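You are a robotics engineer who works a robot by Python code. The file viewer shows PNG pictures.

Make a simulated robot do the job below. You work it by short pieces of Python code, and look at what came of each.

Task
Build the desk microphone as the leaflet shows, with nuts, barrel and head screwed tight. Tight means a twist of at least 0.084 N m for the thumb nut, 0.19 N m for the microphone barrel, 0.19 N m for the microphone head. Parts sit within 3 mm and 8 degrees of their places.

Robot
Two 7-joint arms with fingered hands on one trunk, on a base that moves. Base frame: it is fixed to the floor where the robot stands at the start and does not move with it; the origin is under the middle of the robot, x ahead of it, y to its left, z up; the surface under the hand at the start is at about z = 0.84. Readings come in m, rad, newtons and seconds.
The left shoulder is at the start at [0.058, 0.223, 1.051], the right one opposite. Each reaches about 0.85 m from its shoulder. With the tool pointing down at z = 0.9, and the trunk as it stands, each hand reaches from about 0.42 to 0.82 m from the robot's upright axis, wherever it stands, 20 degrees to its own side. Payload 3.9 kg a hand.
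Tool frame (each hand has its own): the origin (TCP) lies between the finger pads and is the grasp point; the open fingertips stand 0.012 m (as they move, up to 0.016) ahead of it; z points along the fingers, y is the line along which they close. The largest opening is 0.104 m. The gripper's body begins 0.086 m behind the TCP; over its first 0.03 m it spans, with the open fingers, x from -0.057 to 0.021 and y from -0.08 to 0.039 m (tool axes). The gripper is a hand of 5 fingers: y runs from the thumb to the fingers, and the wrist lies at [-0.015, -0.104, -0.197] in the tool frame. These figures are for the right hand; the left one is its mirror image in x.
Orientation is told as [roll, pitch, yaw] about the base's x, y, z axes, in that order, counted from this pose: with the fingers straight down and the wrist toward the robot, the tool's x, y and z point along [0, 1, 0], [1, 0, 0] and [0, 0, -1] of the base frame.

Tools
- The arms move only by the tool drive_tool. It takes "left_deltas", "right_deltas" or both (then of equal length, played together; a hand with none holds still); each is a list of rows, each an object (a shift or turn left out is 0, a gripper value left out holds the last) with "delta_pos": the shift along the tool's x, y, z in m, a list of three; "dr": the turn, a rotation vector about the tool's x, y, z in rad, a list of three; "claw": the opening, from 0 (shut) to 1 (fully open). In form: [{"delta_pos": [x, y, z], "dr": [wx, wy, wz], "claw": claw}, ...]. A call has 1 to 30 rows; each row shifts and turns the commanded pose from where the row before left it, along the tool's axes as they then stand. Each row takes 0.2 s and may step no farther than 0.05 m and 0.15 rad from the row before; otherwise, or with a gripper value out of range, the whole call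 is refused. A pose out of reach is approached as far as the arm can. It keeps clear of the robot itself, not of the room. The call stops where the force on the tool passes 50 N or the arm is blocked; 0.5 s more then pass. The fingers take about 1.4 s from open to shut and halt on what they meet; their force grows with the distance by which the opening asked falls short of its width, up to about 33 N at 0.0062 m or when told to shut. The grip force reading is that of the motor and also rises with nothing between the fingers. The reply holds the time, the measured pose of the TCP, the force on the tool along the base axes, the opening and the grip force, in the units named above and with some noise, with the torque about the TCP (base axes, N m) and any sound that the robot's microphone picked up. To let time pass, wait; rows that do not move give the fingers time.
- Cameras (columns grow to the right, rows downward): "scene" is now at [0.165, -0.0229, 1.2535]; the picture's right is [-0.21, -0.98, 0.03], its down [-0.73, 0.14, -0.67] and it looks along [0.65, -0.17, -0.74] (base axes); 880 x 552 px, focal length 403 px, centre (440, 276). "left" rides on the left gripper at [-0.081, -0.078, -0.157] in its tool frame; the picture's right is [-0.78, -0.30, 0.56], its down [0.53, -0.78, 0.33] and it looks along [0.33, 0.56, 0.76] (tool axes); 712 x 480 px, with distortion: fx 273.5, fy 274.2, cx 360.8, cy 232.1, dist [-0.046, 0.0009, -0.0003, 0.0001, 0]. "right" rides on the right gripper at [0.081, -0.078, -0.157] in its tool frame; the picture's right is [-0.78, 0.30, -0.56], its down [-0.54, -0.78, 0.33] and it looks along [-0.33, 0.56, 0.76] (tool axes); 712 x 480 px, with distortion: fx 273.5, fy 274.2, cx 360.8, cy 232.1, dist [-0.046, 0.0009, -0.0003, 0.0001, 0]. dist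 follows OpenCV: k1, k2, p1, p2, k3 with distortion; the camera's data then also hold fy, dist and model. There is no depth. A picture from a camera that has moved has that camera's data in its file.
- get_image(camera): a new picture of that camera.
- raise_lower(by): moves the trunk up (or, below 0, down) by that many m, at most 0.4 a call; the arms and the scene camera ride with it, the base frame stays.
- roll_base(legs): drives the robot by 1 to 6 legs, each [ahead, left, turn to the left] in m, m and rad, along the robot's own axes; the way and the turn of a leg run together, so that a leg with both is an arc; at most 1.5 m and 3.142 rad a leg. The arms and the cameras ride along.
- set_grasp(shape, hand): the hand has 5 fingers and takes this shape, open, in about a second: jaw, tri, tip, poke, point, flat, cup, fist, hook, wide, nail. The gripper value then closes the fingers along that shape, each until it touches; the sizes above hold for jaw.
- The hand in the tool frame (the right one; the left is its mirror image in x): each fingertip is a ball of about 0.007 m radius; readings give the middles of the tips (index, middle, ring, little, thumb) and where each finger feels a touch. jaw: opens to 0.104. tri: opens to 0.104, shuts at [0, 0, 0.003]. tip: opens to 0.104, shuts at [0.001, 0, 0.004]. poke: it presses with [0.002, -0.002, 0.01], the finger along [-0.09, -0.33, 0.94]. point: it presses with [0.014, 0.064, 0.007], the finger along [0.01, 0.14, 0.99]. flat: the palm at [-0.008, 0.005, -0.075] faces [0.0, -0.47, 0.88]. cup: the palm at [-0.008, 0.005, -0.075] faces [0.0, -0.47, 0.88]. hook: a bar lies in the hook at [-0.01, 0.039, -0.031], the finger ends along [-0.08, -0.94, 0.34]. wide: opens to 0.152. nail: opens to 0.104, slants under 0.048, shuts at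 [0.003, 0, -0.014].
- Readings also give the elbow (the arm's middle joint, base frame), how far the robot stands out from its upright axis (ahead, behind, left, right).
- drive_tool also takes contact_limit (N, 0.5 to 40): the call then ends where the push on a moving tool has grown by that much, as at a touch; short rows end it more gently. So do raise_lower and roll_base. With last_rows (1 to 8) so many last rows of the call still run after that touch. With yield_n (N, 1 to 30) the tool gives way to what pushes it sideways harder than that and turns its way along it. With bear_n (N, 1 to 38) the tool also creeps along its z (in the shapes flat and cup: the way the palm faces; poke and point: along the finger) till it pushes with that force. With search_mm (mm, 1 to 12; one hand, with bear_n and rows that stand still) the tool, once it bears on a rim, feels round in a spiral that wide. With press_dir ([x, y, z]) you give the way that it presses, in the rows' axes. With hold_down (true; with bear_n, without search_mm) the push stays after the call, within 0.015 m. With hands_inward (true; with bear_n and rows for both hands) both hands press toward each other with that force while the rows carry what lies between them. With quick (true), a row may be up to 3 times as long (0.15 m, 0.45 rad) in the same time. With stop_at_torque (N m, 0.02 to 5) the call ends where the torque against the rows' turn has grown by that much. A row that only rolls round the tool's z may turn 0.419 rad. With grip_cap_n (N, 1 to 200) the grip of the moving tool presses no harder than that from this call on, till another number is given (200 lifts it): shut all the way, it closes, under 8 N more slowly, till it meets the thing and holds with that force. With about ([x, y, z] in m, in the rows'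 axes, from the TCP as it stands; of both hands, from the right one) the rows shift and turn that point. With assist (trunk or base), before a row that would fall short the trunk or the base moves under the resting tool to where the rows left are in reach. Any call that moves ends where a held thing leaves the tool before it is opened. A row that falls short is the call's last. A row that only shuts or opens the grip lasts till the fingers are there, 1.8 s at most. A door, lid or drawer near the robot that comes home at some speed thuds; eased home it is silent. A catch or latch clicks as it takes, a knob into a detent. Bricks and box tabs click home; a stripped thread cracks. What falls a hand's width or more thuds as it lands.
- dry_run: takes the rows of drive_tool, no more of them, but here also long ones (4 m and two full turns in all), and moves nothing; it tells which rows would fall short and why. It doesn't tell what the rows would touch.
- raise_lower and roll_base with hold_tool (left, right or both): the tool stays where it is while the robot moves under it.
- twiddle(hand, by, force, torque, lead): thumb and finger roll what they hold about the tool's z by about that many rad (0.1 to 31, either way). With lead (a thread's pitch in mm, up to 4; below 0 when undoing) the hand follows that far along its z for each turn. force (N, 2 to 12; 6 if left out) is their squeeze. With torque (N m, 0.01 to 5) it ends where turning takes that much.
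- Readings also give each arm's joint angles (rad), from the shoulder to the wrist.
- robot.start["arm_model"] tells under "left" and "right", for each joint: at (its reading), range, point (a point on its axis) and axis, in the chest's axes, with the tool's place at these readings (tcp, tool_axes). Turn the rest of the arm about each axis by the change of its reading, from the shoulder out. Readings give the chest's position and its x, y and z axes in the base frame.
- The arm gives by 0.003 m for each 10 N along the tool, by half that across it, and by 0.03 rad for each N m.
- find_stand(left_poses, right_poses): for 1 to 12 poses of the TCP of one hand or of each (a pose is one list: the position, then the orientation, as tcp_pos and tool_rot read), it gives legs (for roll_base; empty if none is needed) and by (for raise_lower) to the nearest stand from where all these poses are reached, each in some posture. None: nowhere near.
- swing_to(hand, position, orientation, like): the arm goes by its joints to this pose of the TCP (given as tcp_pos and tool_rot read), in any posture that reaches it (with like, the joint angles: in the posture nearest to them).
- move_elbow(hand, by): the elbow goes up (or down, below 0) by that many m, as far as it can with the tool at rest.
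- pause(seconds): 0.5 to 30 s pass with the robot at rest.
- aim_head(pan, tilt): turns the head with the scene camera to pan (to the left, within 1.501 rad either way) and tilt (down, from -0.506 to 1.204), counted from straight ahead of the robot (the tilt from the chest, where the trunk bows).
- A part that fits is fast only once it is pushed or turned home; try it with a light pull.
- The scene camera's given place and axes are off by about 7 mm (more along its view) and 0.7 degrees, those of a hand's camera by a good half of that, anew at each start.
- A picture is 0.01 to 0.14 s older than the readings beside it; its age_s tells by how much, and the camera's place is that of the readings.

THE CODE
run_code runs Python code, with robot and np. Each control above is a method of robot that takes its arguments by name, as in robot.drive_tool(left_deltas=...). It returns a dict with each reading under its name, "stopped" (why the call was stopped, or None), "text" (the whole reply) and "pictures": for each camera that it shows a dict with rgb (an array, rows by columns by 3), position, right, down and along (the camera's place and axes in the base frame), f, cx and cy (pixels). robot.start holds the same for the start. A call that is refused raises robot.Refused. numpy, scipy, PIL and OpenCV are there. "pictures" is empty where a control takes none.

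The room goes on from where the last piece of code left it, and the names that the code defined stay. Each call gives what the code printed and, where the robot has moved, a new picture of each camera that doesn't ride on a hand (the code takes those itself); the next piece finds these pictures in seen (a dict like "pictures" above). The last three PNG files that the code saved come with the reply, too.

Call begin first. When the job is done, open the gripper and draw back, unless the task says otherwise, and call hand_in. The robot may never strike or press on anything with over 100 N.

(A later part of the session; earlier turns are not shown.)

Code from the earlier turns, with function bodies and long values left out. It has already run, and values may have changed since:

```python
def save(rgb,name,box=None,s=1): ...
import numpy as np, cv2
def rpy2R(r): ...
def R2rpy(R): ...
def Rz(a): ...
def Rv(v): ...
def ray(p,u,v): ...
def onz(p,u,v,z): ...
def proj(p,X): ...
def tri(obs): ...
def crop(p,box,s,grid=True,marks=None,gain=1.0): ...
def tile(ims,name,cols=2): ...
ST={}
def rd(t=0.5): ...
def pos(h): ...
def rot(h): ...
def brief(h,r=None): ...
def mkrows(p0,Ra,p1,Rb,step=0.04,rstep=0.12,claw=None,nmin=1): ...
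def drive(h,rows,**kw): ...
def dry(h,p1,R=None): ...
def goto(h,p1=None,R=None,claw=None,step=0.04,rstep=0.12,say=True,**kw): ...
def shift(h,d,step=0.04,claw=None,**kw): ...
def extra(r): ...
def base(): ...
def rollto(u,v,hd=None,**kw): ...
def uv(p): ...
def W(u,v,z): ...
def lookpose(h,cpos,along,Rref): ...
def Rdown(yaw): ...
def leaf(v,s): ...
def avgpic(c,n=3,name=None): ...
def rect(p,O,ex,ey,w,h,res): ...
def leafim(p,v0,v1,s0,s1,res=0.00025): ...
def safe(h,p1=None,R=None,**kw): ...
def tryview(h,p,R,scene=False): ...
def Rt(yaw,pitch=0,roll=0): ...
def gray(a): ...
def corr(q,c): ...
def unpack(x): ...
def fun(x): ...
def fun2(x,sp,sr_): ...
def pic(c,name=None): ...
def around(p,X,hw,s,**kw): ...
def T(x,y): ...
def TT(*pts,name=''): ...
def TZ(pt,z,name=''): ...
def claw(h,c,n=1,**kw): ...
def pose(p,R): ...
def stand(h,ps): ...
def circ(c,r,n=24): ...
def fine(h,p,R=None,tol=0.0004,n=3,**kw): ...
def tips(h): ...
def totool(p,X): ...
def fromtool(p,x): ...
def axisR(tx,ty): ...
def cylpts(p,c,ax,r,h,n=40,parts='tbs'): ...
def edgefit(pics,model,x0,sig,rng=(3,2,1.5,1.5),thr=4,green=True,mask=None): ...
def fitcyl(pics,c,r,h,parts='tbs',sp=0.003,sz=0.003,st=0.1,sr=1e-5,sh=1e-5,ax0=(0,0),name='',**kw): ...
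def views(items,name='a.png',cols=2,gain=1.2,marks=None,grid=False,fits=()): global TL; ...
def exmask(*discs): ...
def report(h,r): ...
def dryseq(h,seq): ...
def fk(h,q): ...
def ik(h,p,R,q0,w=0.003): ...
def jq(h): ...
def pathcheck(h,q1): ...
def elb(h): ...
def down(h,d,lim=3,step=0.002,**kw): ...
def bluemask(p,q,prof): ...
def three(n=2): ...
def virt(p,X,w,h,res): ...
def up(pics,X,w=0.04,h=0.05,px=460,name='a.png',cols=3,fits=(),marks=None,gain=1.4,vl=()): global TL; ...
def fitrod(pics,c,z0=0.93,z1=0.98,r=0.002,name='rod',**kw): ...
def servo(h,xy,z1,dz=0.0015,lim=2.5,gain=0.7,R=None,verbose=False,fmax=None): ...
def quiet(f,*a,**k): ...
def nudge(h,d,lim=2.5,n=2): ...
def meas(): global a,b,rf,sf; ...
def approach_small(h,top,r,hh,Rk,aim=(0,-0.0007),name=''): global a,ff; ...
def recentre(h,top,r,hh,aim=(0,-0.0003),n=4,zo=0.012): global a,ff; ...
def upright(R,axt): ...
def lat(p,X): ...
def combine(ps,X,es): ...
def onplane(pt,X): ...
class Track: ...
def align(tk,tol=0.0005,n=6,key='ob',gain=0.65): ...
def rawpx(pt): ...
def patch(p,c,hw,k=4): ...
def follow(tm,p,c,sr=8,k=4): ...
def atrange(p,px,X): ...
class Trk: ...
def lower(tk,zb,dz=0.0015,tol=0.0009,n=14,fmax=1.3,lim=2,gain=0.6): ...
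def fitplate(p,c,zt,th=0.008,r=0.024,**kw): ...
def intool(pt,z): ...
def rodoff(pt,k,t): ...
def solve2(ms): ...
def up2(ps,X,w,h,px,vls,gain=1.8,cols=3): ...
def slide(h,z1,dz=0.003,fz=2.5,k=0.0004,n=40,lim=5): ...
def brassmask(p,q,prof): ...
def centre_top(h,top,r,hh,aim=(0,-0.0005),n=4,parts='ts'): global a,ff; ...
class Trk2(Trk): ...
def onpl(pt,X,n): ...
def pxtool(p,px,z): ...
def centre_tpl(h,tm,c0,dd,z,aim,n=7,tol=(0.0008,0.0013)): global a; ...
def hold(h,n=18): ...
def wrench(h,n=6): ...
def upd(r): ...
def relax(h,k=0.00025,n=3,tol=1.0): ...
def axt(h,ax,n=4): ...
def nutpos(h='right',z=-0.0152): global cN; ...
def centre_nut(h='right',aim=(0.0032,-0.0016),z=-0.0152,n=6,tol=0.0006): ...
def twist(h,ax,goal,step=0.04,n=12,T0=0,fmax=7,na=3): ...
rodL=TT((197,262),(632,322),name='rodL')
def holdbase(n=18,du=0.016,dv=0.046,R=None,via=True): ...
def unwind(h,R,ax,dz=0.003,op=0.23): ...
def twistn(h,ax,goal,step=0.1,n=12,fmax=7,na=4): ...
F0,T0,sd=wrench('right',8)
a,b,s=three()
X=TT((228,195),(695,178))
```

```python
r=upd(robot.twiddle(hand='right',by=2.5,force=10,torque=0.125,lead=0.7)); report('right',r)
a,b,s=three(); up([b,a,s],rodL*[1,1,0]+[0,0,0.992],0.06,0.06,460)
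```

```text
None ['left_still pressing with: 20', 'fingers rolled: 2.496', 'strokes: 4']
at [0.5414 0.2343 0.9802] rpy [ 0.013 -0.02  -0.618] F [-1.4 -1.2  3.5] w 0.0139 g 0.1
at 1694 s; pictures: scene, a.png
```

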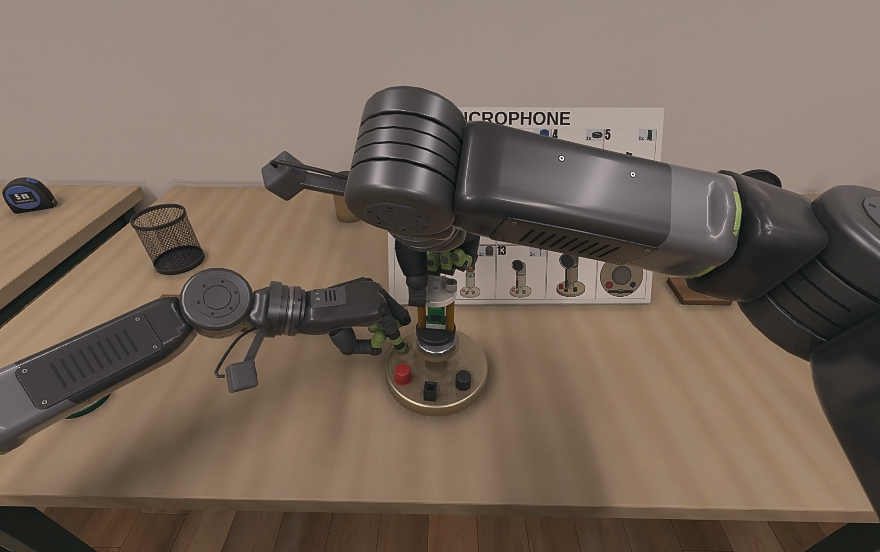

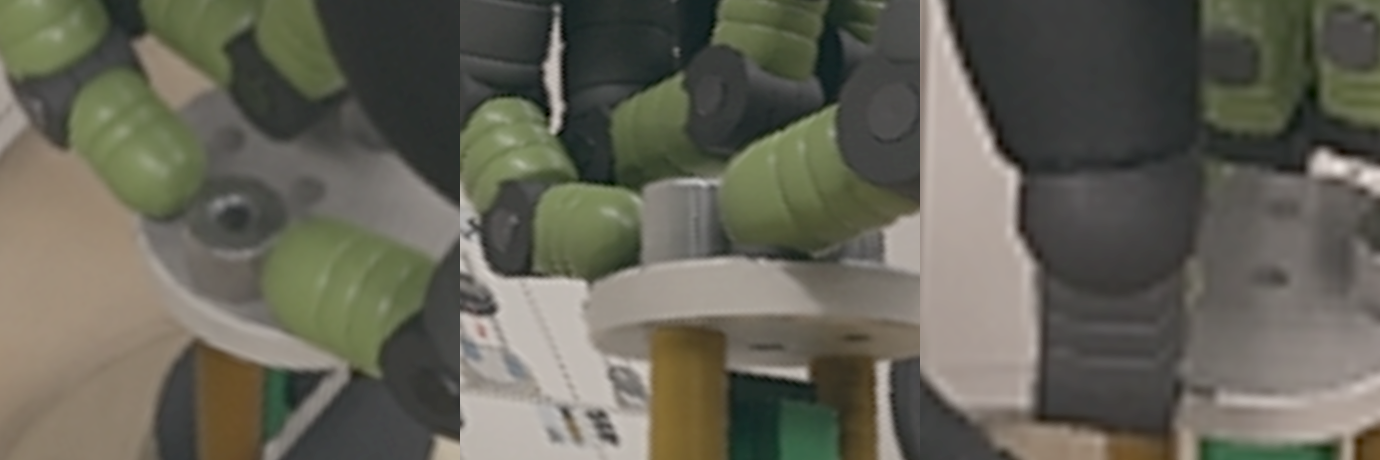

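```python
claw('right',0.25); shift('right',[0,0,0.045],step=0.008); brief('right'); print(elb('right'),ST['right_joint angles'])
upd(robot.move_elbow(hand='right',by=0.06)); print(elb('right'),ST['right_joint angles'])
upd(robot.set_grasp(shape='tip',hand='right')); claw('right',0.24); print(ST['right_fingertips'])
Rk=Rt(0.6,0)
goto('right',np.r_[(W(0.5415,0.2373,0)-Rk@np.array([0.001,-0.0005,0]))[:2],1.012],Rk,step=0.008,contact_limit=2)
a,b,s=three(); up([b,a,s],rodL*[1,1,0]+[0,0,0.997],0.06,0.06,460); print(ST['left_mean force'])
```

```text
R t=1697 p [ 0.591  -0.0058  1.0239] rpy [ 0.013 -0.017 -0.618] F [-0.1, 0.1, -0.1] T [0.01, 0.02, 0.04] w 0.0263 g 0.1 | stop: None
elbow [ 0.3886 -0.0578  1.173 ] [ 2.079  0.218 -1.473  1.656  1.26  -1.742  1.588]
None [2.079, 0.218, -1.473, 1.656, 1.26, -1.742, 1.588]
elbow [ 0.3607 -0.0584  1.2286] [ 2.302  0.211 -1.726  1.656  1.461 -1.522  1.634]
None [2.302, 0.211, -1.726, 1.656, 1.461, -1.522, 1.634]
[[0.0, 0.0195, 0.0042], [-0.0077, -0.0033, -0.0483], [-0.0247, -0.0071, -0.0548], [-0.0361, -0.0083, -0.0616], [-0.0003, -0.0207, 0.0025]]
R t=1703 p [ 0.5943 -0.0046  1.0116] rpy [-0.001  0.     0.184] F [1.1, 0.5, -0.3] T [0.01, -0.02, -0.01] w 0.0235 g 0.0 | stop: None
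[0.37, -0.11, 21.05]
at 1703 s; pictures: scene, a.png
```

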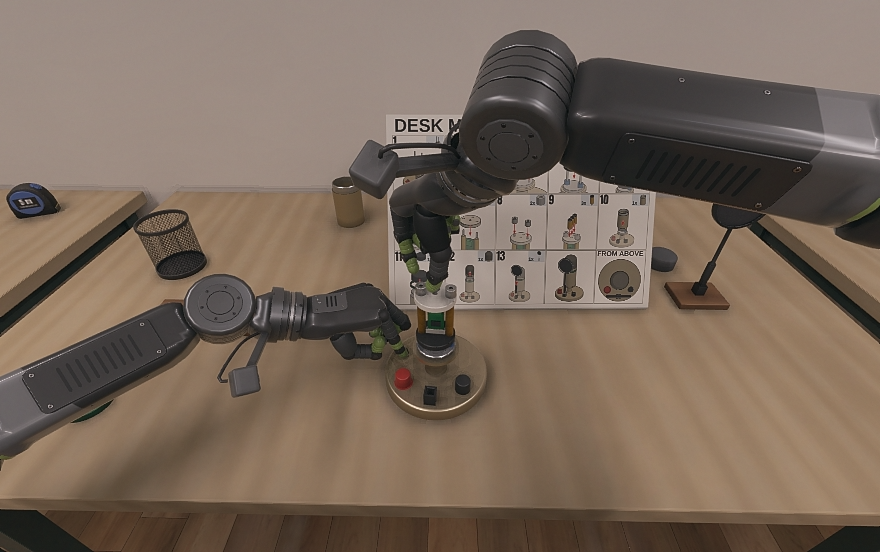

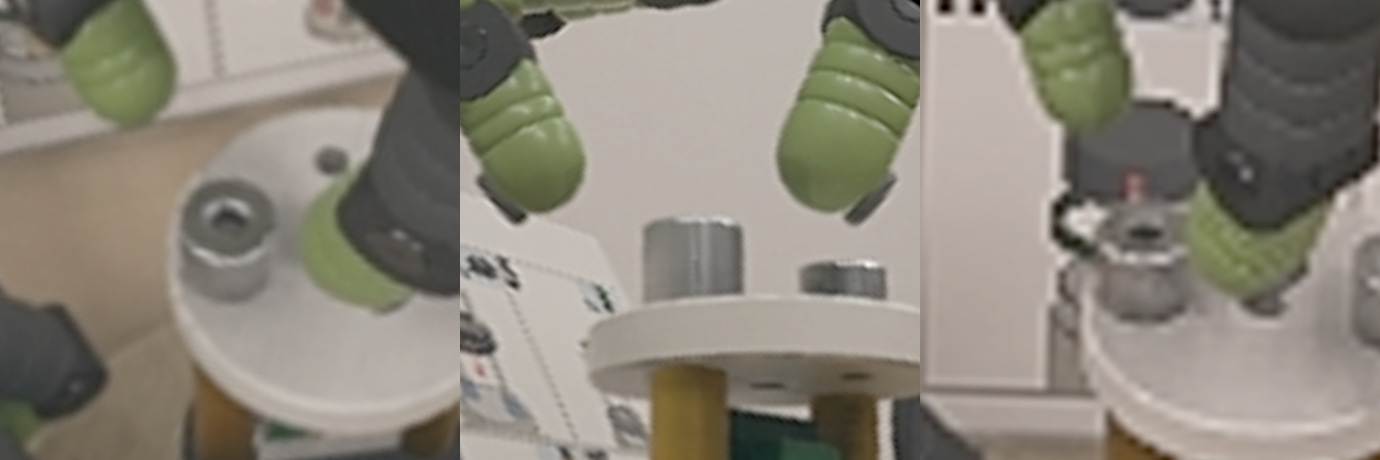

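```python
print(ST['chest position'],ST['chest axes'],ST['trunk travel left (down, up)'])
X=TT((228,218),(694,222)); print(totool(b,X))
nudge('right',rot('right')@np.r_[(totool(b,X)[:2]-[0.001,-0.0005])*0.8,0],lim=2)
r=down('right',0.016,lim=1.2,step=0.001)
nudge('right',[0,0,0.0012],lim=4); rd(); print(pos('right'),ST['right_mean force'])
a,b,s=three(); up([b,a,s],rodL*[1,1,0]+[0,0,0.997],0.05,0.05,460)
```

```text
[0.1285, 0.1801, 1.065] [[0.9053, -0.3953, -0.1552], [0.4001, 0.9165, -0.0006], [0.1425, -0.0615, 0.9879]] [-0.182, 0.21]
 [0.5425 0.2373 0.9985] [0.0007, 0.0007]
[ 0.0017 -0.0019  0.0131]
down: [0.5408 0.2361 1.0017] F [ 0.1  0.  -0.1] w 0.0233 stop: stopped in row 16 (right hand): the force on the tool change ['left_still pressing with: 20']
[ 0.5901 -0.0037  1.0018] [0.05, -0.04, -0.01]
at 1711 s; pictures: scene, a.png
```

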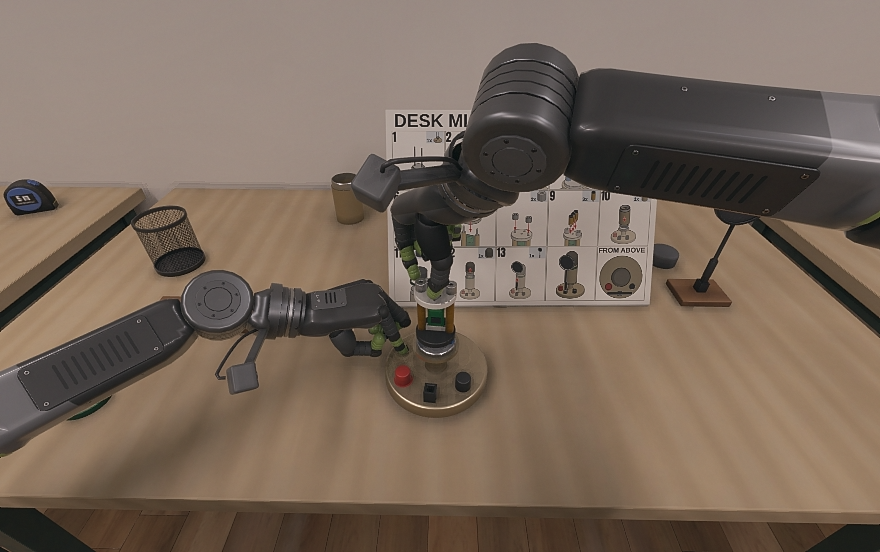

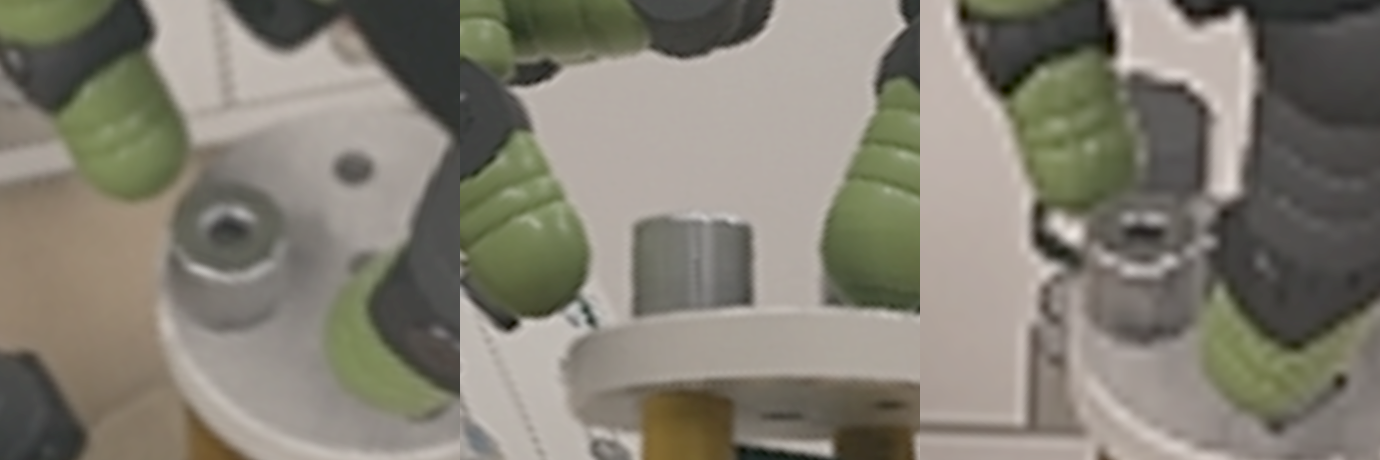

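```python
X=TT((229,229),(693,222)); x=totool(b,X); print(x)
cN=rawpx((229,240)); tmN=patch(b,cN,6); dN=rawpx((229,229))-cN
nudge('right',[0,0,0.0008],lim=4)
centre_nut(z=x[2]+0.0008,aim=(0.001,-0.0008),tol=0.0008); print(ST['right_mean force'])
F0,T0,sd=wrench('right',8); print('free',F0.round(2),T0.round(3),sd.round(3))
claw('right',0,grip_cap_n=6); rd(1); brief('right'); print(ST['right_mean force'],ST['right_fingertips'][::4],ST['right_touch'])
a,b,s=three(); up([b,a,s],rodL*[1,1,0]+[0,0,0.997],0.05,0.05,460)
```

```text
[0.5417 0.2378 0.9979] [0.0, 0.0]
[0.0008 0.0017 0.0039]
[1. 4.] 0.98 [ 0.5907 -0.0043  1.0015]
[-1.7 -0.6] 0.97 [ 0.5944 -0.0031  1.0003]
[0.8 0.3] 0.96 [ 0.5937 -0.0038  1.0009]
[-0.4 -0.5] 0.96 [ 0.594  -0.0031  1.001 ]
[-0.02, 0.35, -0.14]
free [ 0.06  0.09 -0.02] [ 0.    -0.018 -0.01 ] [0.016 0.016 0.019]
R t=1722 p [ 0.5945 -0.0042  1.0002] rpy [0.002 0.002 0.18 ] F [0.4, -2.6, 0.0] T [-0.02, 0.0, -0.01] w 0.0083 g 4.9 | stop: None
[0.43, -1.8, 0.24] [[0.0016, 0.0092, 0.0039], [0.0003, -0.0142, 0.0026]] [[0.0031, 0.0051, 0.0041], None, None, None, [0.0023, -0.0096, 0.0027]]
at 1723 s; pictures: scene, a.png
```

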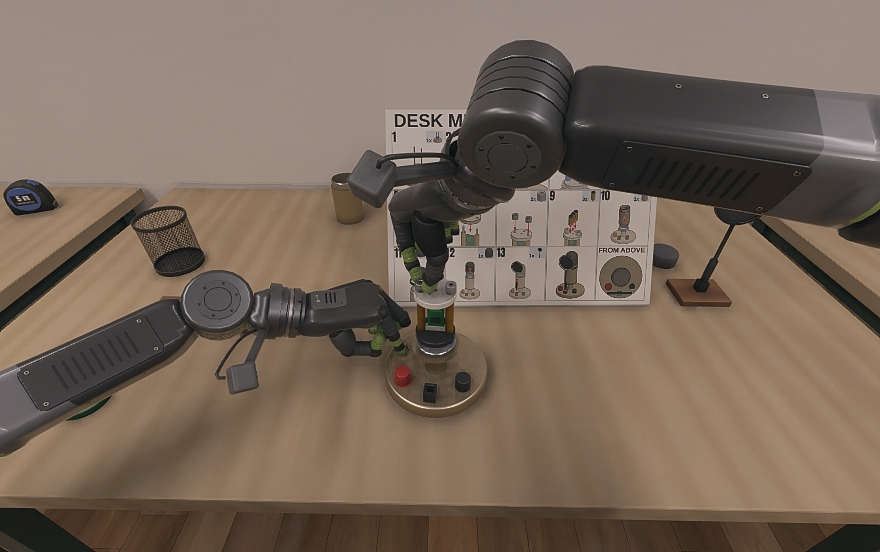

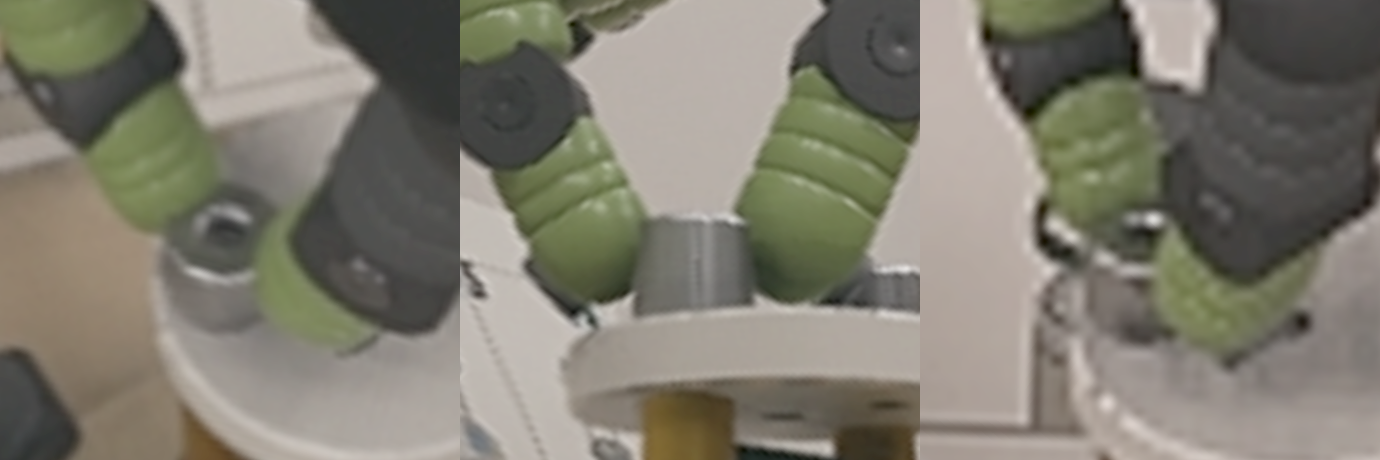

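```python
claw('right',0.22)
centre_nut(z=0.0032,aim=(-0.0004,-0.0016),tol=0.0008); print(ST['right_mean force'])
claw('right',0,grip_cap_n=6); rd(1); brief('right'); print(rot('right').T@ST['right_mean force'],ST['right_fingertips'][::4],ST['right_touch'])
a,b,s=three(); up([b,a,s],rodL*[1,1,0]+[0,0,0.997],0.05,0.05,460)
```

```text
[1.1 0.3] 0.98 [ 0.5937 -0.0029  1.0004]
[1.3 0.2] 0.97 [ 0.5937 -0.003   1.0004]
[ 0.  -1.7] 0.97 [ 0.5958 -0.0014  1.0005]
[-0.7  1.4] 0.97 [ 0.5929 -0.0006  1.0006]
[-0.4 -2.1] 0.97 [ 0.5952 -0.0016  0.9995]
[1.4 0.5] 0.96 [ 0.5923 -0.0024  1.0019]
[0.04, -0.2, -0.22]
R t=1734 p [ 0.5927 -0.0007  1.0004] rpy [0.002 0.002 0.182] F [0.3, 0.9, 0.4] T [-0.02, -0.01, 0.0] w 0.0096 g 3.0 | stop: None
[ 0.8637  0.6671 -0.0896] [[0.0012, 0.0101, 0.0042], [-0.0001, -0.0146, 0.0027]] [[-0.0001, 0.0049, 0.0043], None, None, None, [0.0008, -0.0077, 0.0029]]
at 1734 s; pictures: scene, a.png
```

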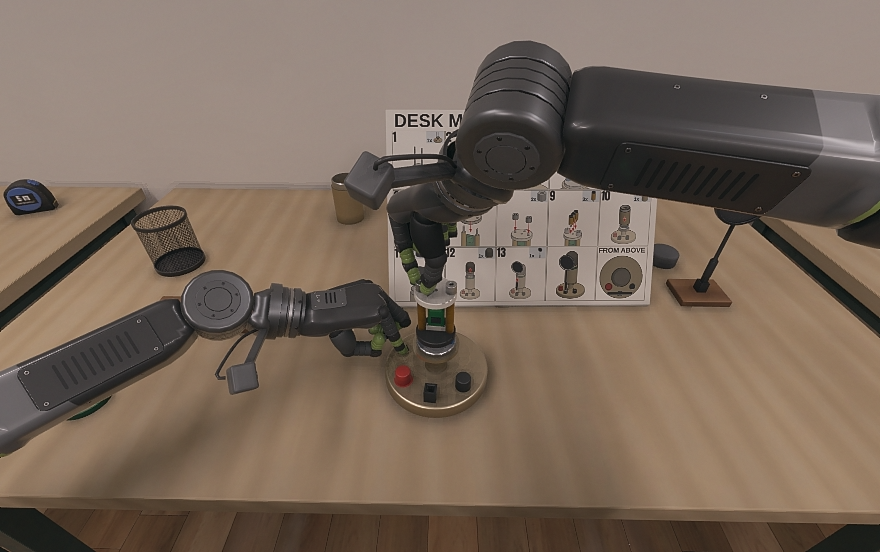

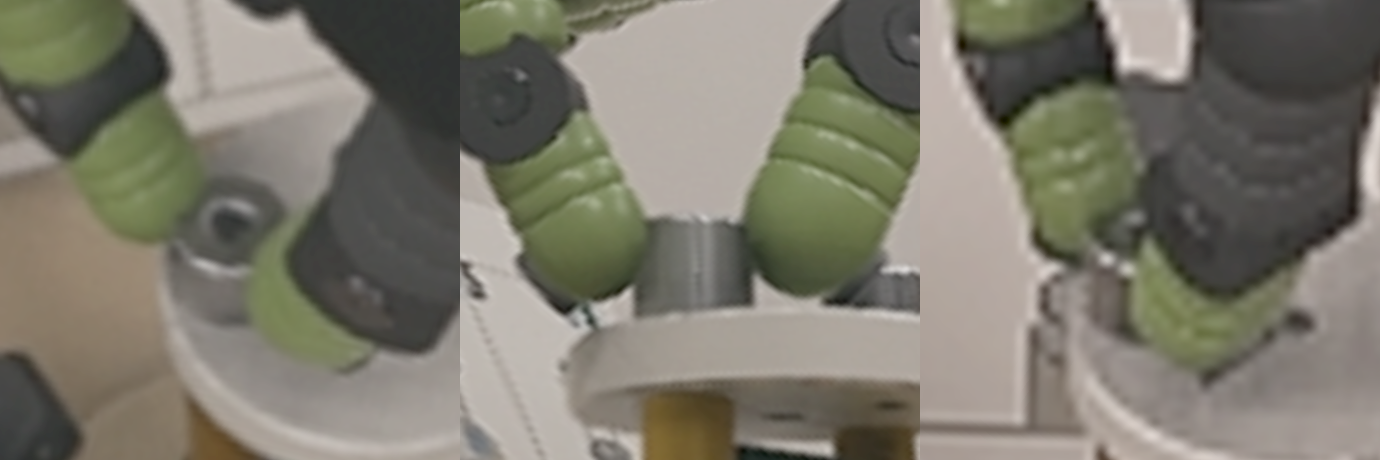

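```python
drive('right',[{'claw':0}]*6,grip_cap_n=18); rd(1.5); brief('right'); print(rot('right').T@ST['right_mean force'],ST['right_fingertips'][::4],ST['right_touch'])
if np.linalg.norm(ST['right_mean force'])<5 and ST['right_finger_force']>12:
    twistn('right',[0.0003,-0.002,0.003],0.135,step=0.08,n=14)
a,b,s=three(); up([b,a,s],rodL*[1,1,0]+[0,0,0.997],0.06,0.06,460)
```

```text
R t=1738 p [0.5933 0.0008 1.0009] rpy [0.002 0.002 0.182] F [0.7, 4.3, -0.1] T [0.02, -0.03, -0.03] w 0.0057 g 17.8 | stop: None
[4.025  1.4428 0.2052] [[0.0004, 0.0077, 0.0038], [0.0012, -0.0125, 0.0023]] [[0.0, 0.0046, 0.0042], None, None, None, [-0.0003, -0.0081, 0.0027]]
0 yaw 0.104 tq 0.024 [5.4 2.4 0.1] w 0.0057 g 17.6 z 1.0004 None [] [[-0.0011, 0.0042, 0.0044], [-0.0008, -0.0082, 0.003]]
1 yaw 0.026 tq 0.034 [ 5.8  0.3 -0. ] w 0.0057 g 18.1 z 1.0004 None [] [[-0.0003, 0.0042, 0.004], [-0.0013, -0.0086, 0.0024]]
2 yaw -0.047 tq 0.069 [ 5.8 -0.3  0.1] w 0.005 g 17.6 z 1.0008 None [] [[-0.0014, 0.0047, 0.0032], [-0.0001, -0.0065, 0.0034]]
3 yaw -0.128 tq 0.039 [11.6 10.9  0.2] w 0.0027 g 18.1 z 1.0013 None [] [[0.0006, 0.0021, 0.0046]]
at 1749 s; pictures: scene, a.png
```

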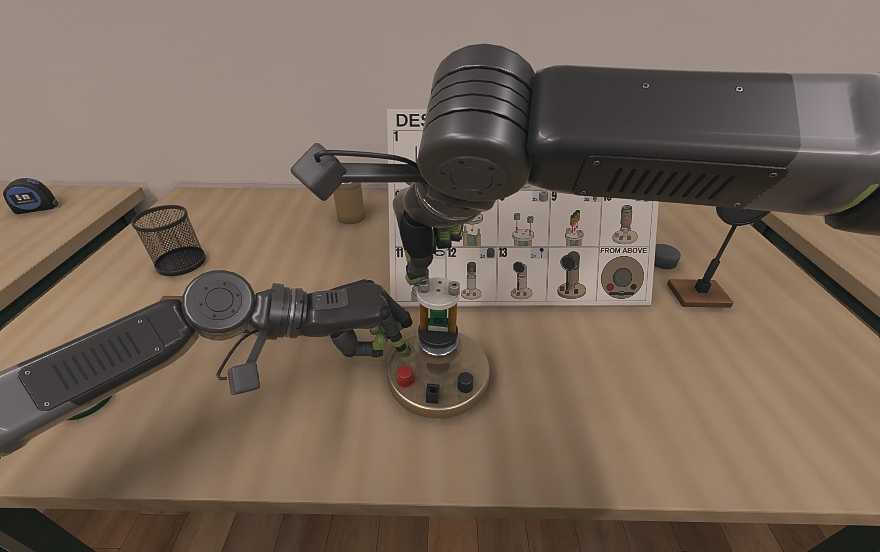

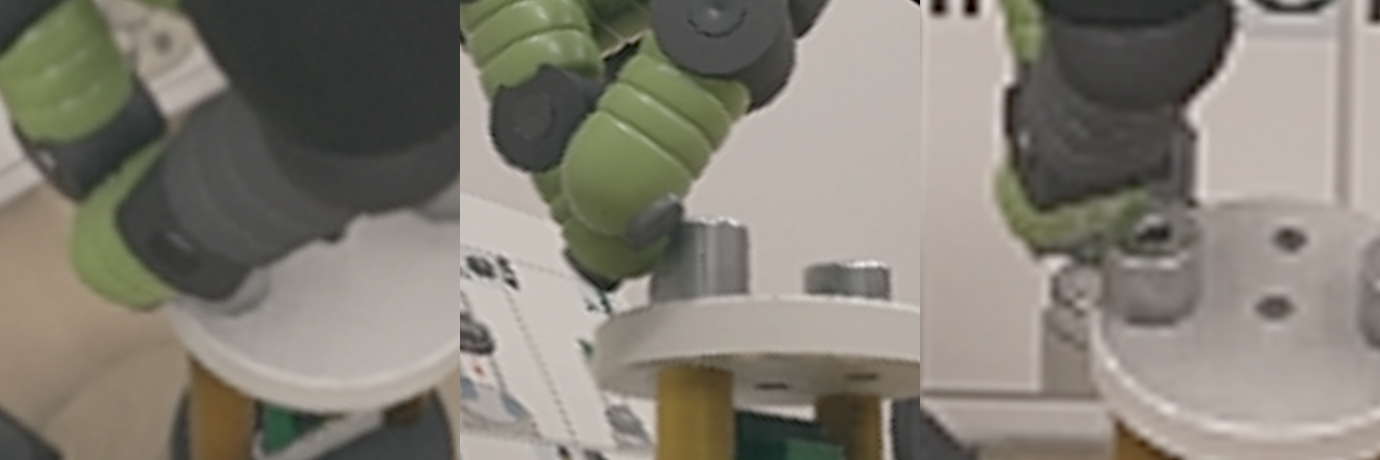

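```python
drive('right',[{}]*4,grip_cap_n=2); print(ST['right_mean force'],ST['right_finger_force'],ST['right_fingertips'][::4])
shift('right',[0,0,0.02],step=0.004); claw('right',0.25); rd(); brief('right'); print(ST['right_fingertips'],ST['left_mean force'])
a,b,s=three(); views([(s,W(0.54,0.22,0.93),(70,85),4),(a,W(0.54,0.22,0.95),(110,110),3)])
```

```text
[10.24, 9.53, 0.36] 1.9 [[0.0015, 0.0074, 0.004], [0.0076, 0.0012, -0.0015]]
Traceback (most recent call last):
  File "code195", line 2, in <module>
    shift('right',[0,0,0.02],step=0.004); claw('right',0.25); rd(); brief('right'); print(ST['right_fingertips'],ST['left_mean force'])
    ~~~~~^^^^^^^^^^^^^^^^^^^^^^^^^^^^^^^
  File "code150", line 5, in upd
    if r.get('stopped') and 'left the tool' in r['stopped']: raise RuntimeError(r['stopped'])
                                                             ^^^^^^^^^^^^^^^^^^^^^^^^^^^^^^^^
RuntimeError: stopped in row 5 (right hand): the held thing left the tool; the commanded pose is now the measured one
at 1751 s; pictures: scene
```

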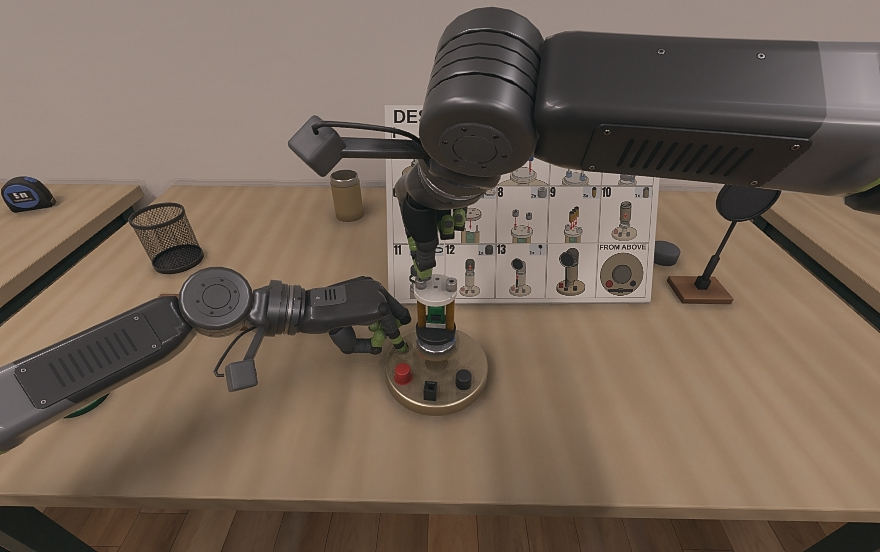

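```python
claw('right',0.25); shift('right',[0,0,0.015],step=0.005); rd(); brief('right'); print(ST['right_fingertips'],ST['left_mean force'])
a,b,s=three(); views([(s,W(0.54,0.22,0.93),(70,85),4),(a,W(0.54,0.22,0.95),(110,110),3)])
```

```text
R t=1754 p [ 0.5923 -0.0041  1.029 ] rpy [ 0.    -0.005 -0.135] F [-0.7, 0.2, 0.0] T [-0.01, 0.02, 0.01] w 0.0223 g 0.0 | stop: None
[[-0.0004, 0.0197, 0.0051], [-0.0096, -0.0035, -0.0466], [-0.0253, -0.0078, -0.0547], [-0.036, -0.0076, -0.062], [0.0001, -0.0205, 0.0027]] [-0.77, -0.11, 19.93]
at 1754 s; pictures: scene, a.png
```

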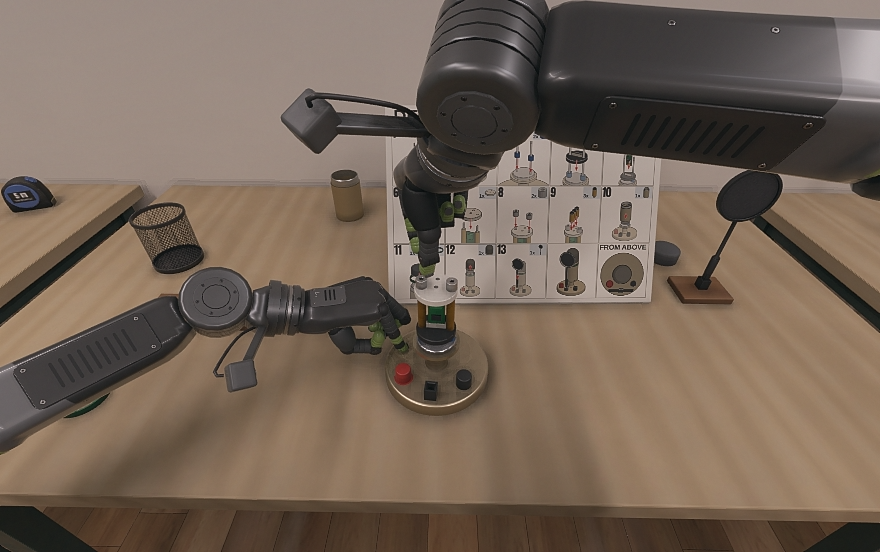

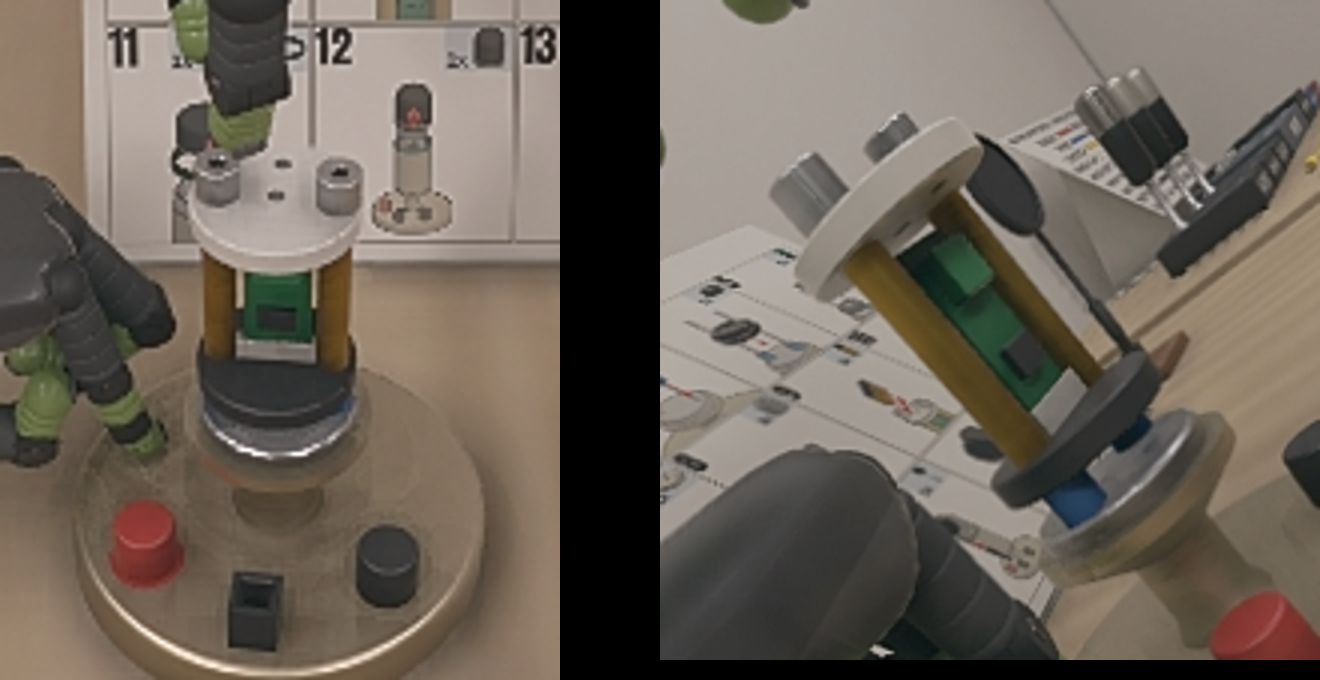

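```python
upd(robot.set_grasp(shape='tri',hand='right')); claw('right',0.10,grip_cap_n=6); print(ST['right_fingertips'],ST['right_grip_width'])
claw('right',0.22); print(ST['right_fingertips'],ST['right_grip_width'])
Rk=Rt(0.5,0)
goto('right',np.r_[(W(0.5417,0.2378,0)-Rk@np.array([0.0,0.0,0]))[:2],1.014],Rk,step=0.008,contact_limit=2)
a,b,s=three(); up([b,a,s],rodL*[1,1,0]+[0,0,1.0],0.07,0.07,460)
```

```text
[[0.0094, 0.0123, 0.0035], [-0.0079, 0.0119, 0.0042], [-0.0253, -0.0078, -0.0547], [-0.036, -0.0076, -0.062], [-0.0002, -0.0128, 0.003]] 0.008
[[0.0087, 0.0197, 0.004], [-0.0088, 0.0201, 0.0039], [-0.0253, -0.0078, -0.0547], [-0.036, -0.0076, -0.062], [0.0005, -0.0191, 0.0025]] 0.0228
R t=1759 p [ 0.5919 -0.0035  1.0148] rpy [-0.002 -0.002  0.086] F [-0.1, -0.7, -0.1] T [-0.01, -0.01, 0.02] w 0.0232 g 0.1 | stop: None
at 1759 s; pictures: scene, a.png
```

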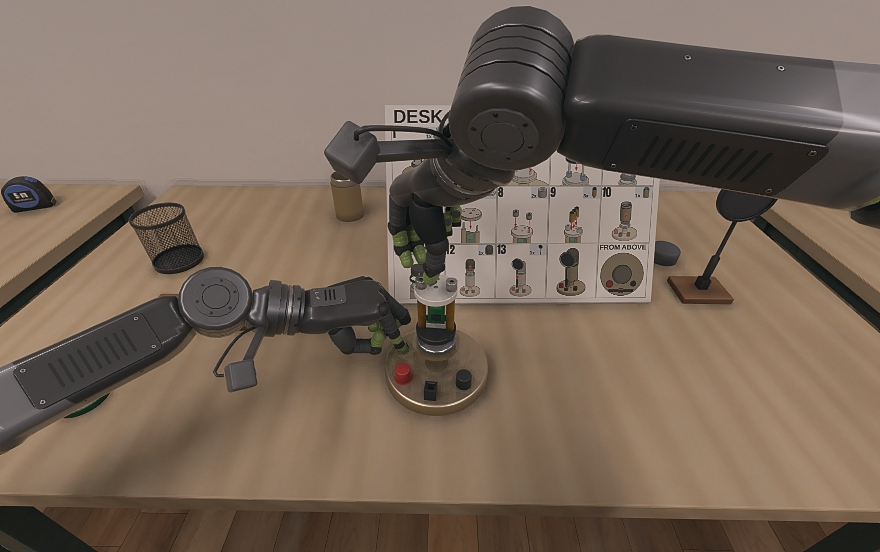

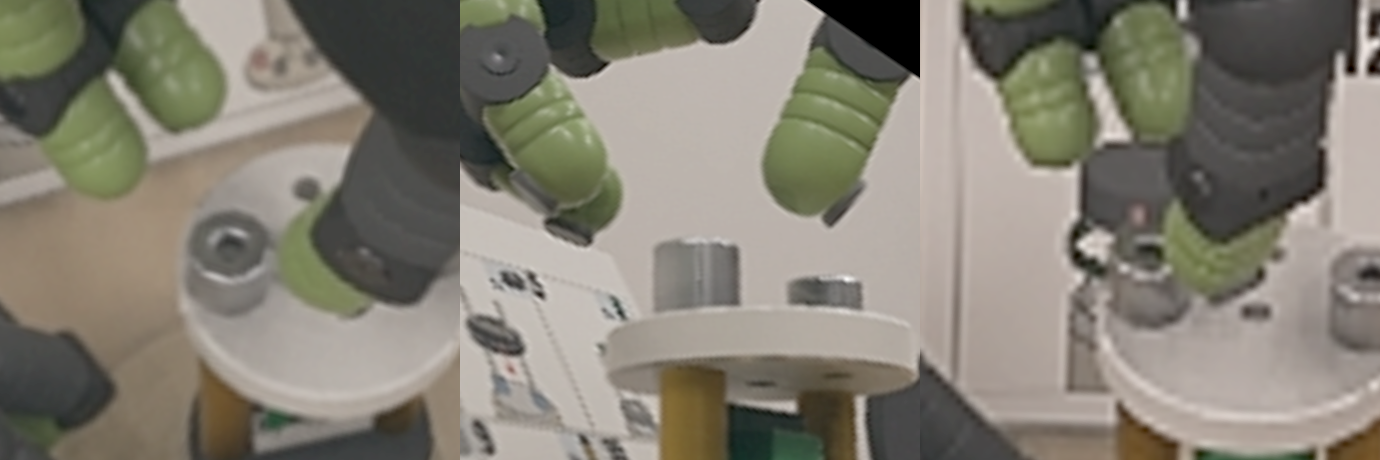

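```python
X=TT((228,246),(697,243)); x=totool(b,X); print(x)
nudge('right',rot('right')@np.r_[(x[:2]-[0.0004,0.002])*0.8,0],lim=2)
r=down('right',0.0145,lim=1.5,step=0.001)
rd(); print(pos('right'),ST['right_mean force'])
a,b,s=three(); up([b,a,s],rodL*[1,1,0]+[0,0,0.997],0.05,0.05,460)
```

```text
[0.5407 0.2383 0.9978] [0.0002, 0.0002]
[ 0.0019 -0.0009  0.017 ]
down: [0.5383 0.2389 0.9996] F [0.4 0.3 0.5] w 0.0238 stop: None ['left_still pressing with: 20']
[ 0.5889 -0.0002  0.9996] [0.08, -0.05, -0.3]
at 1765 s; pictures: scene, a.png
```

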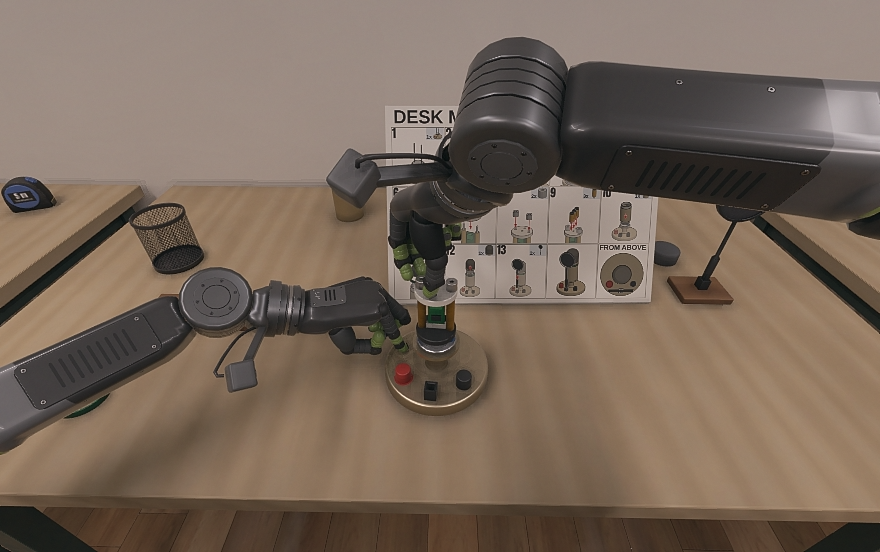

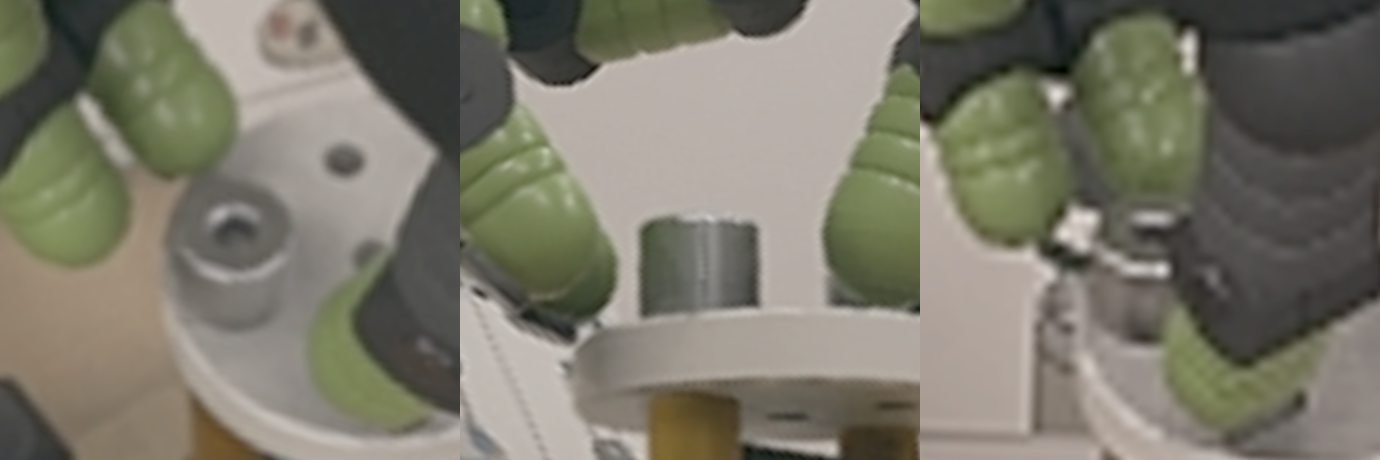

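```python
X=TT((235,228),(700,222)); x=totool(b,X); print(x)
cN=rawpx((235,240)); tmN=patch(b,cN,6); dN=rawpx((235,228))-cN
nudge('right',[0,0,0.001],lim=4)
centre_nut(z=x[2]+0.001,aim=(0.0003,0.0012),tol=0.001,n=5); print(ST['right_mean force'])
F0,T0,sd=wrench('right',8); print('free',F0.round(2),T0.round(3),sd.round(3))
claw('right',0,grip_cap_n=6); rd(1); brief('right'); print(rot('right').T@ST['right_mean force'],ST['right_fingertips'],ST['right_touch'])
a,b,s=three(); up([b,a,s],rodL*[1,1,0]+[0,0,0.997],0.05,0.05,460)
```

```text
[0.5414 0.2371 0.998 ] [0.0002, 0.0002]
[-0.003   0.0019  0.0016]
[-1.8  2.5] 0.92 [ 0.5882 -0.0022  0.9995]
[-1.   0.2] 0.98 [ 0.59   -0.0025  0.9998]
[-0.9  1.5] 0.97 [ 0.5904 -0.0041  0.9995]
[ 1.6 -0. ] 0.95 [ 0.5906 -0.0043  1.0007]
[ 1.3 -0.5] 0.93 [ 0.593  -0.004   0.9992]
[0.08, -0.03, 0.21]
free [-0.04  0.04 -0.11] [-0.009  0.006  0.005] [0.018 0.015 0.017]
R t=1779 p [ 0.5921 -0.0019  0.9996] rpy [ 0.    -0.004  0.084] F [-0.5, -1.0, 1.5] T [0.01, -0.02, 0.0] w 0.0046 g 5.5 | stop: None
[-0.3355 -1.0201 -0.4141] [[0.0086, 0.008, 0.0038], [-0.0089, 0.0073, 0.0037], [-0.0254, -0.0067, -0.0641], [-0.036, -0.0059, -0.0691], [0.0003, -0.0129, 0.003]] [[0.0064, 0.0044, 0.0046], [-0.0036, 0.0042, 0.005], None, None, [-0.0003, -0.0061, 0.0028]]
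at 1779 s; pictures: scene, a.png
```

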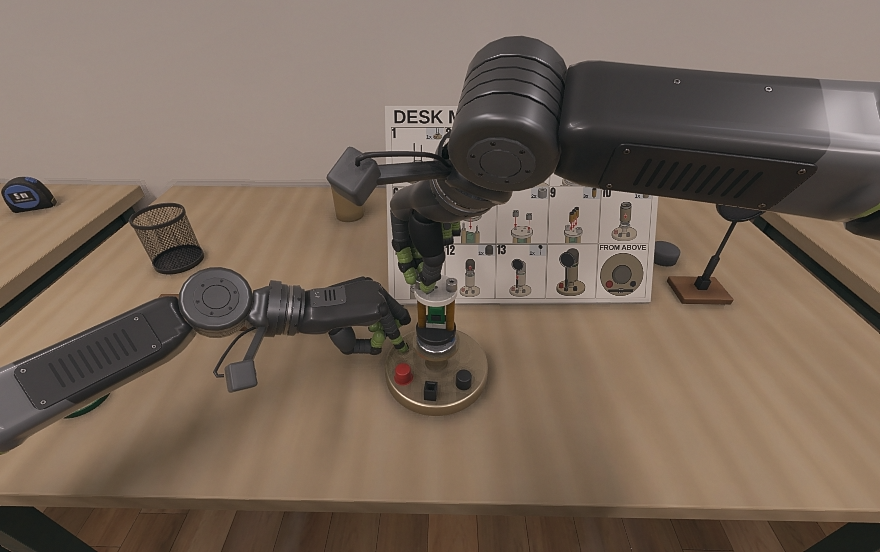

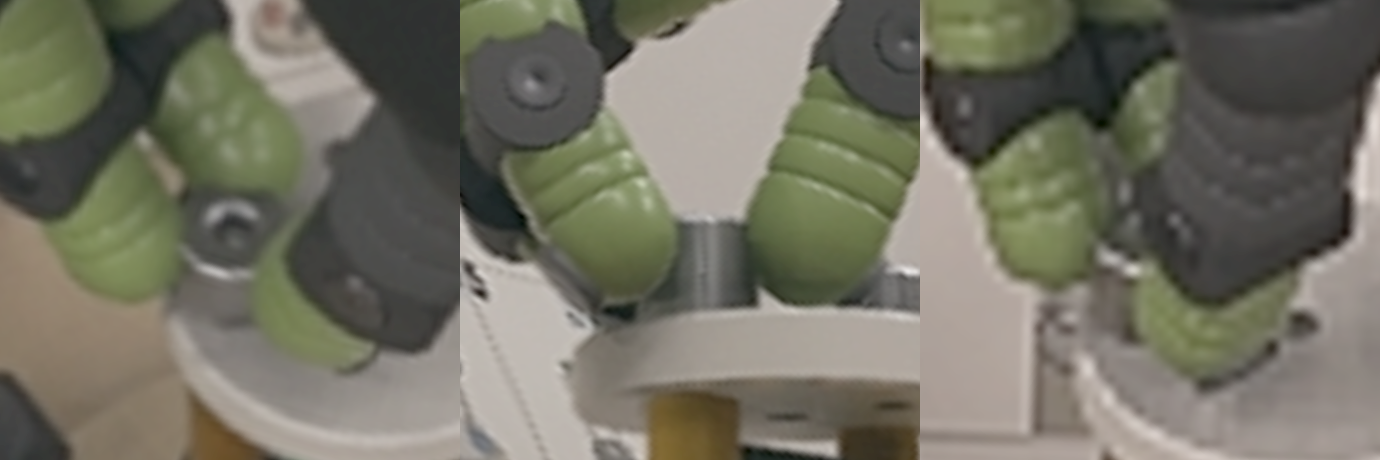

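```python
def twistn(h,ax,goal,step=0.1,n=12,fmax=6,na=4,kx=0.00008,ky=0.0001,kz=0.0):
    F=np.array(ST[h+'_mean force']); out=[]
    for i in range(n):
        f=rot(h).T@F; d=[float(np.clip(kx*f[0],-0.0005,0.0005)),float(np.clip(ky*f[1],-0.0005,0.0005)),float(np.clip(kz*f[2],-0.0005,0.0005))]
        r=drive(h,[{'dr':[0,0,step/2],'delta_pos':[x/2 for x in d]}]*2,about=[float(x) for x in ax])
        tq,F=axt(h,ax,na); out.append(tq)
        print(i,'yaw %.3f tq %.3f'%(ST[h+'_tool_rot'][2],tq),(rot(h).T@F).round(1),'w',ST[h+'_grip_width'],'g',ST[h+'_finger_force'],'z',pos(h)[2],r['stopped'],[l for l in r['text'].split('\n') if 'heard' in l],[t for t in (ST[h+'_touch'] or []) if t])
        if (len(out)>1 and np.mean(out[-2:])>goal) or tq>goal*1.15 or r['stopped'] or np.linalg.norm(F)>fmax: return tq
drive('right',[{'claw':0}]*6,grip_cap_n=16); rd(1.5); brief('right'); print(rot('right').T@ST['right_mean force'],ST['right_fingertips'],ST['right_touch'])
if np.linalg.norm(ST['right_mean force'])<5 and ST['right_finger_force']>12:
    twistn('right',[0.0005,0.0,0.003],0.14,step=0.06,n=14,kz=0.0001)
a,b,s=three(); up([b,a,s],rodL*[1,1,0]+[0,0,0.997],0.06,0.06,460)
```

```text
R t=1782 p [ 0.5917 -0.0019  0.9997] rpy [-0.002 -0.004  0.084] F [-2.1, -0.4, 1.4] T [0.0, -0.01, -0.01] w 0.0025 g 16.4 | stop: None
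[-0.4118 -1.9098 -0.3568] [[0.0086, 0.008, 0.0038], [-0.009, 0.0053, 0.0042], [-0.0251, -0.005, -0.0645], [-0.0367, -0.0061, -0.0698], [0.0003, -0.0113, 0.0036]] [[0.0058, 0.0041, 0.0048], [-0.0053, 0.0029, 0.0068], None, None, [0.0002, -0.0055, 0.0031]]
0 yaw 0.021 tq -0.026 [-0.8 -1.8  0. ] w 0.0023 g 16.0 z 0.9999 None [] [[0.0061, 0.004, 0.0043], [-0.0048, 0.0034, 0.0069], [-0.0013, -0.0056, 0.0037]]
1 yaw -0.039 tq -0.016 [ 1.2 -1.1  0.1] w 0.0019 g 16.3 z 1.0 None [] [[0.0064, 0.0042, 0.0039], [-0.0049, 0.0036, 0.0073], [-0.0015, -0.0056, 0.0036]]
2 yaw -0.098 tq -0.012 [ 0.4 -3.2  0.2] w 0.0019 g 15.9 z 1.0001 None [] [[0.0063, 0.0026, 0.0032], [-0.0054, 0.0031, 0.0075], [-0.0011, -0.0063, 0.003]]
3 yaw -0.154 tq 0.012 [ 0.4 -1.8  0. ] w 0.0012 g 15.9 z 1.0 None [] [[0.0071, 0.0029, 0.0037], [-0.0056, 0.0033, 0.0057], [-0.0003, -0.0056, 0.0027]]
4 yaw -0.215 tq 0.020 [ 0.5 -5.2 -0.1] w 0.0016 g 16.1 z 1.0004 None [] [[0.0058, 0.0055, 0.0046], [-0.0064, 0.0012, 0.0057], [-0.0001, -0.0049, 0.0021]]
5 yaw -0.278 tq -0.020 [-0.1 -4.5 -0.8] w 0.0004 g 16.1 z 1.0007 None [] [[0.0061, 0.0055, 0.0038], [-0.0059, 0.0011, 0.0076], [0.0008, -0.0025, 0.0024]]
6 yaw -0.334 tq -0.007 [-1.8 -4.5 -0.4] w 0.0004 g 16.5 z 1.0007 None [] [[0.007, 0.0046, 0.0044], [-0.0058, 0.0011, 0.0068], [-0.0004, -0.0023, 0.0019]]
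7 yaw -0.395 tq 0.030 [-1.  -4.8 -0.2] w 0.0013 g 16.5 z 1.0004 None [] [[0.0071, 0.0052, 0.0041], [-0.0061, 0.0014, 0.0076], [0.0, -0.0031, 0.0023]]
8 yaw -0.454 tq 0.069 [ 0.2 -2.7 -0.1] w 0.0014 g 16.0 z 1.0006 None [] [[0.0076, 0.0063, 0.0036], [-0.0069, 0.0017, 0.007], [0.0009, -0.003, 0.0025]]
9 yaw -0.513 tq 0.069 [-0.3 -2.7 -1.9] w 0.0002 g 16.0 z 1.0014 None [] [[0.007, 0.0066, 0.0051], [-0.005, 0.0027, 0.007], [0.0, -0.0027, 0.0025]]
10 yaw -0.576 tq 0.109 [ 0.8 -1.1 -3.1] w 0.0001 g 16.1 z 1.0016 None [] [[0.0074, 0.0066, 0.0051], [-0.0055, 0.0026, 0.0083], [0.0002, -0.0033, 0.0031]]
11 yaw -0.633 tq 0.129 [ 0.1 -1.6 -3.3] w 0.0001 g 16.2 z 1.0018 None [] [[0.0067, 0.0075, 0.0053], [-0.0043, 0.0044, 0.0078], [-0.001, -0.0018, 0.0028]]
12 yaw -0.693 tq 0.110 [ 0.5 -1.  -2. ] w 0.0001 g 15.7 z 1.002 None [] [[0.0073, 0.0067, 0.0047], [-0.0044, 0.0051, 0.0077], [-0.0008, -0.0009, 0.0031]]
13 yaw -0.753 tq 0.032 [ 1.  -1.2 -1.9] w 0.0001 g 9.6 z 1.0031 None [] [[0.0067, 0.0056, 0.0046], [-0.0048, 0.0054, 0.0079], [-0.0017, -0.0012, 0.0035]]
at 1821 s; pictures: scene, a.png
```

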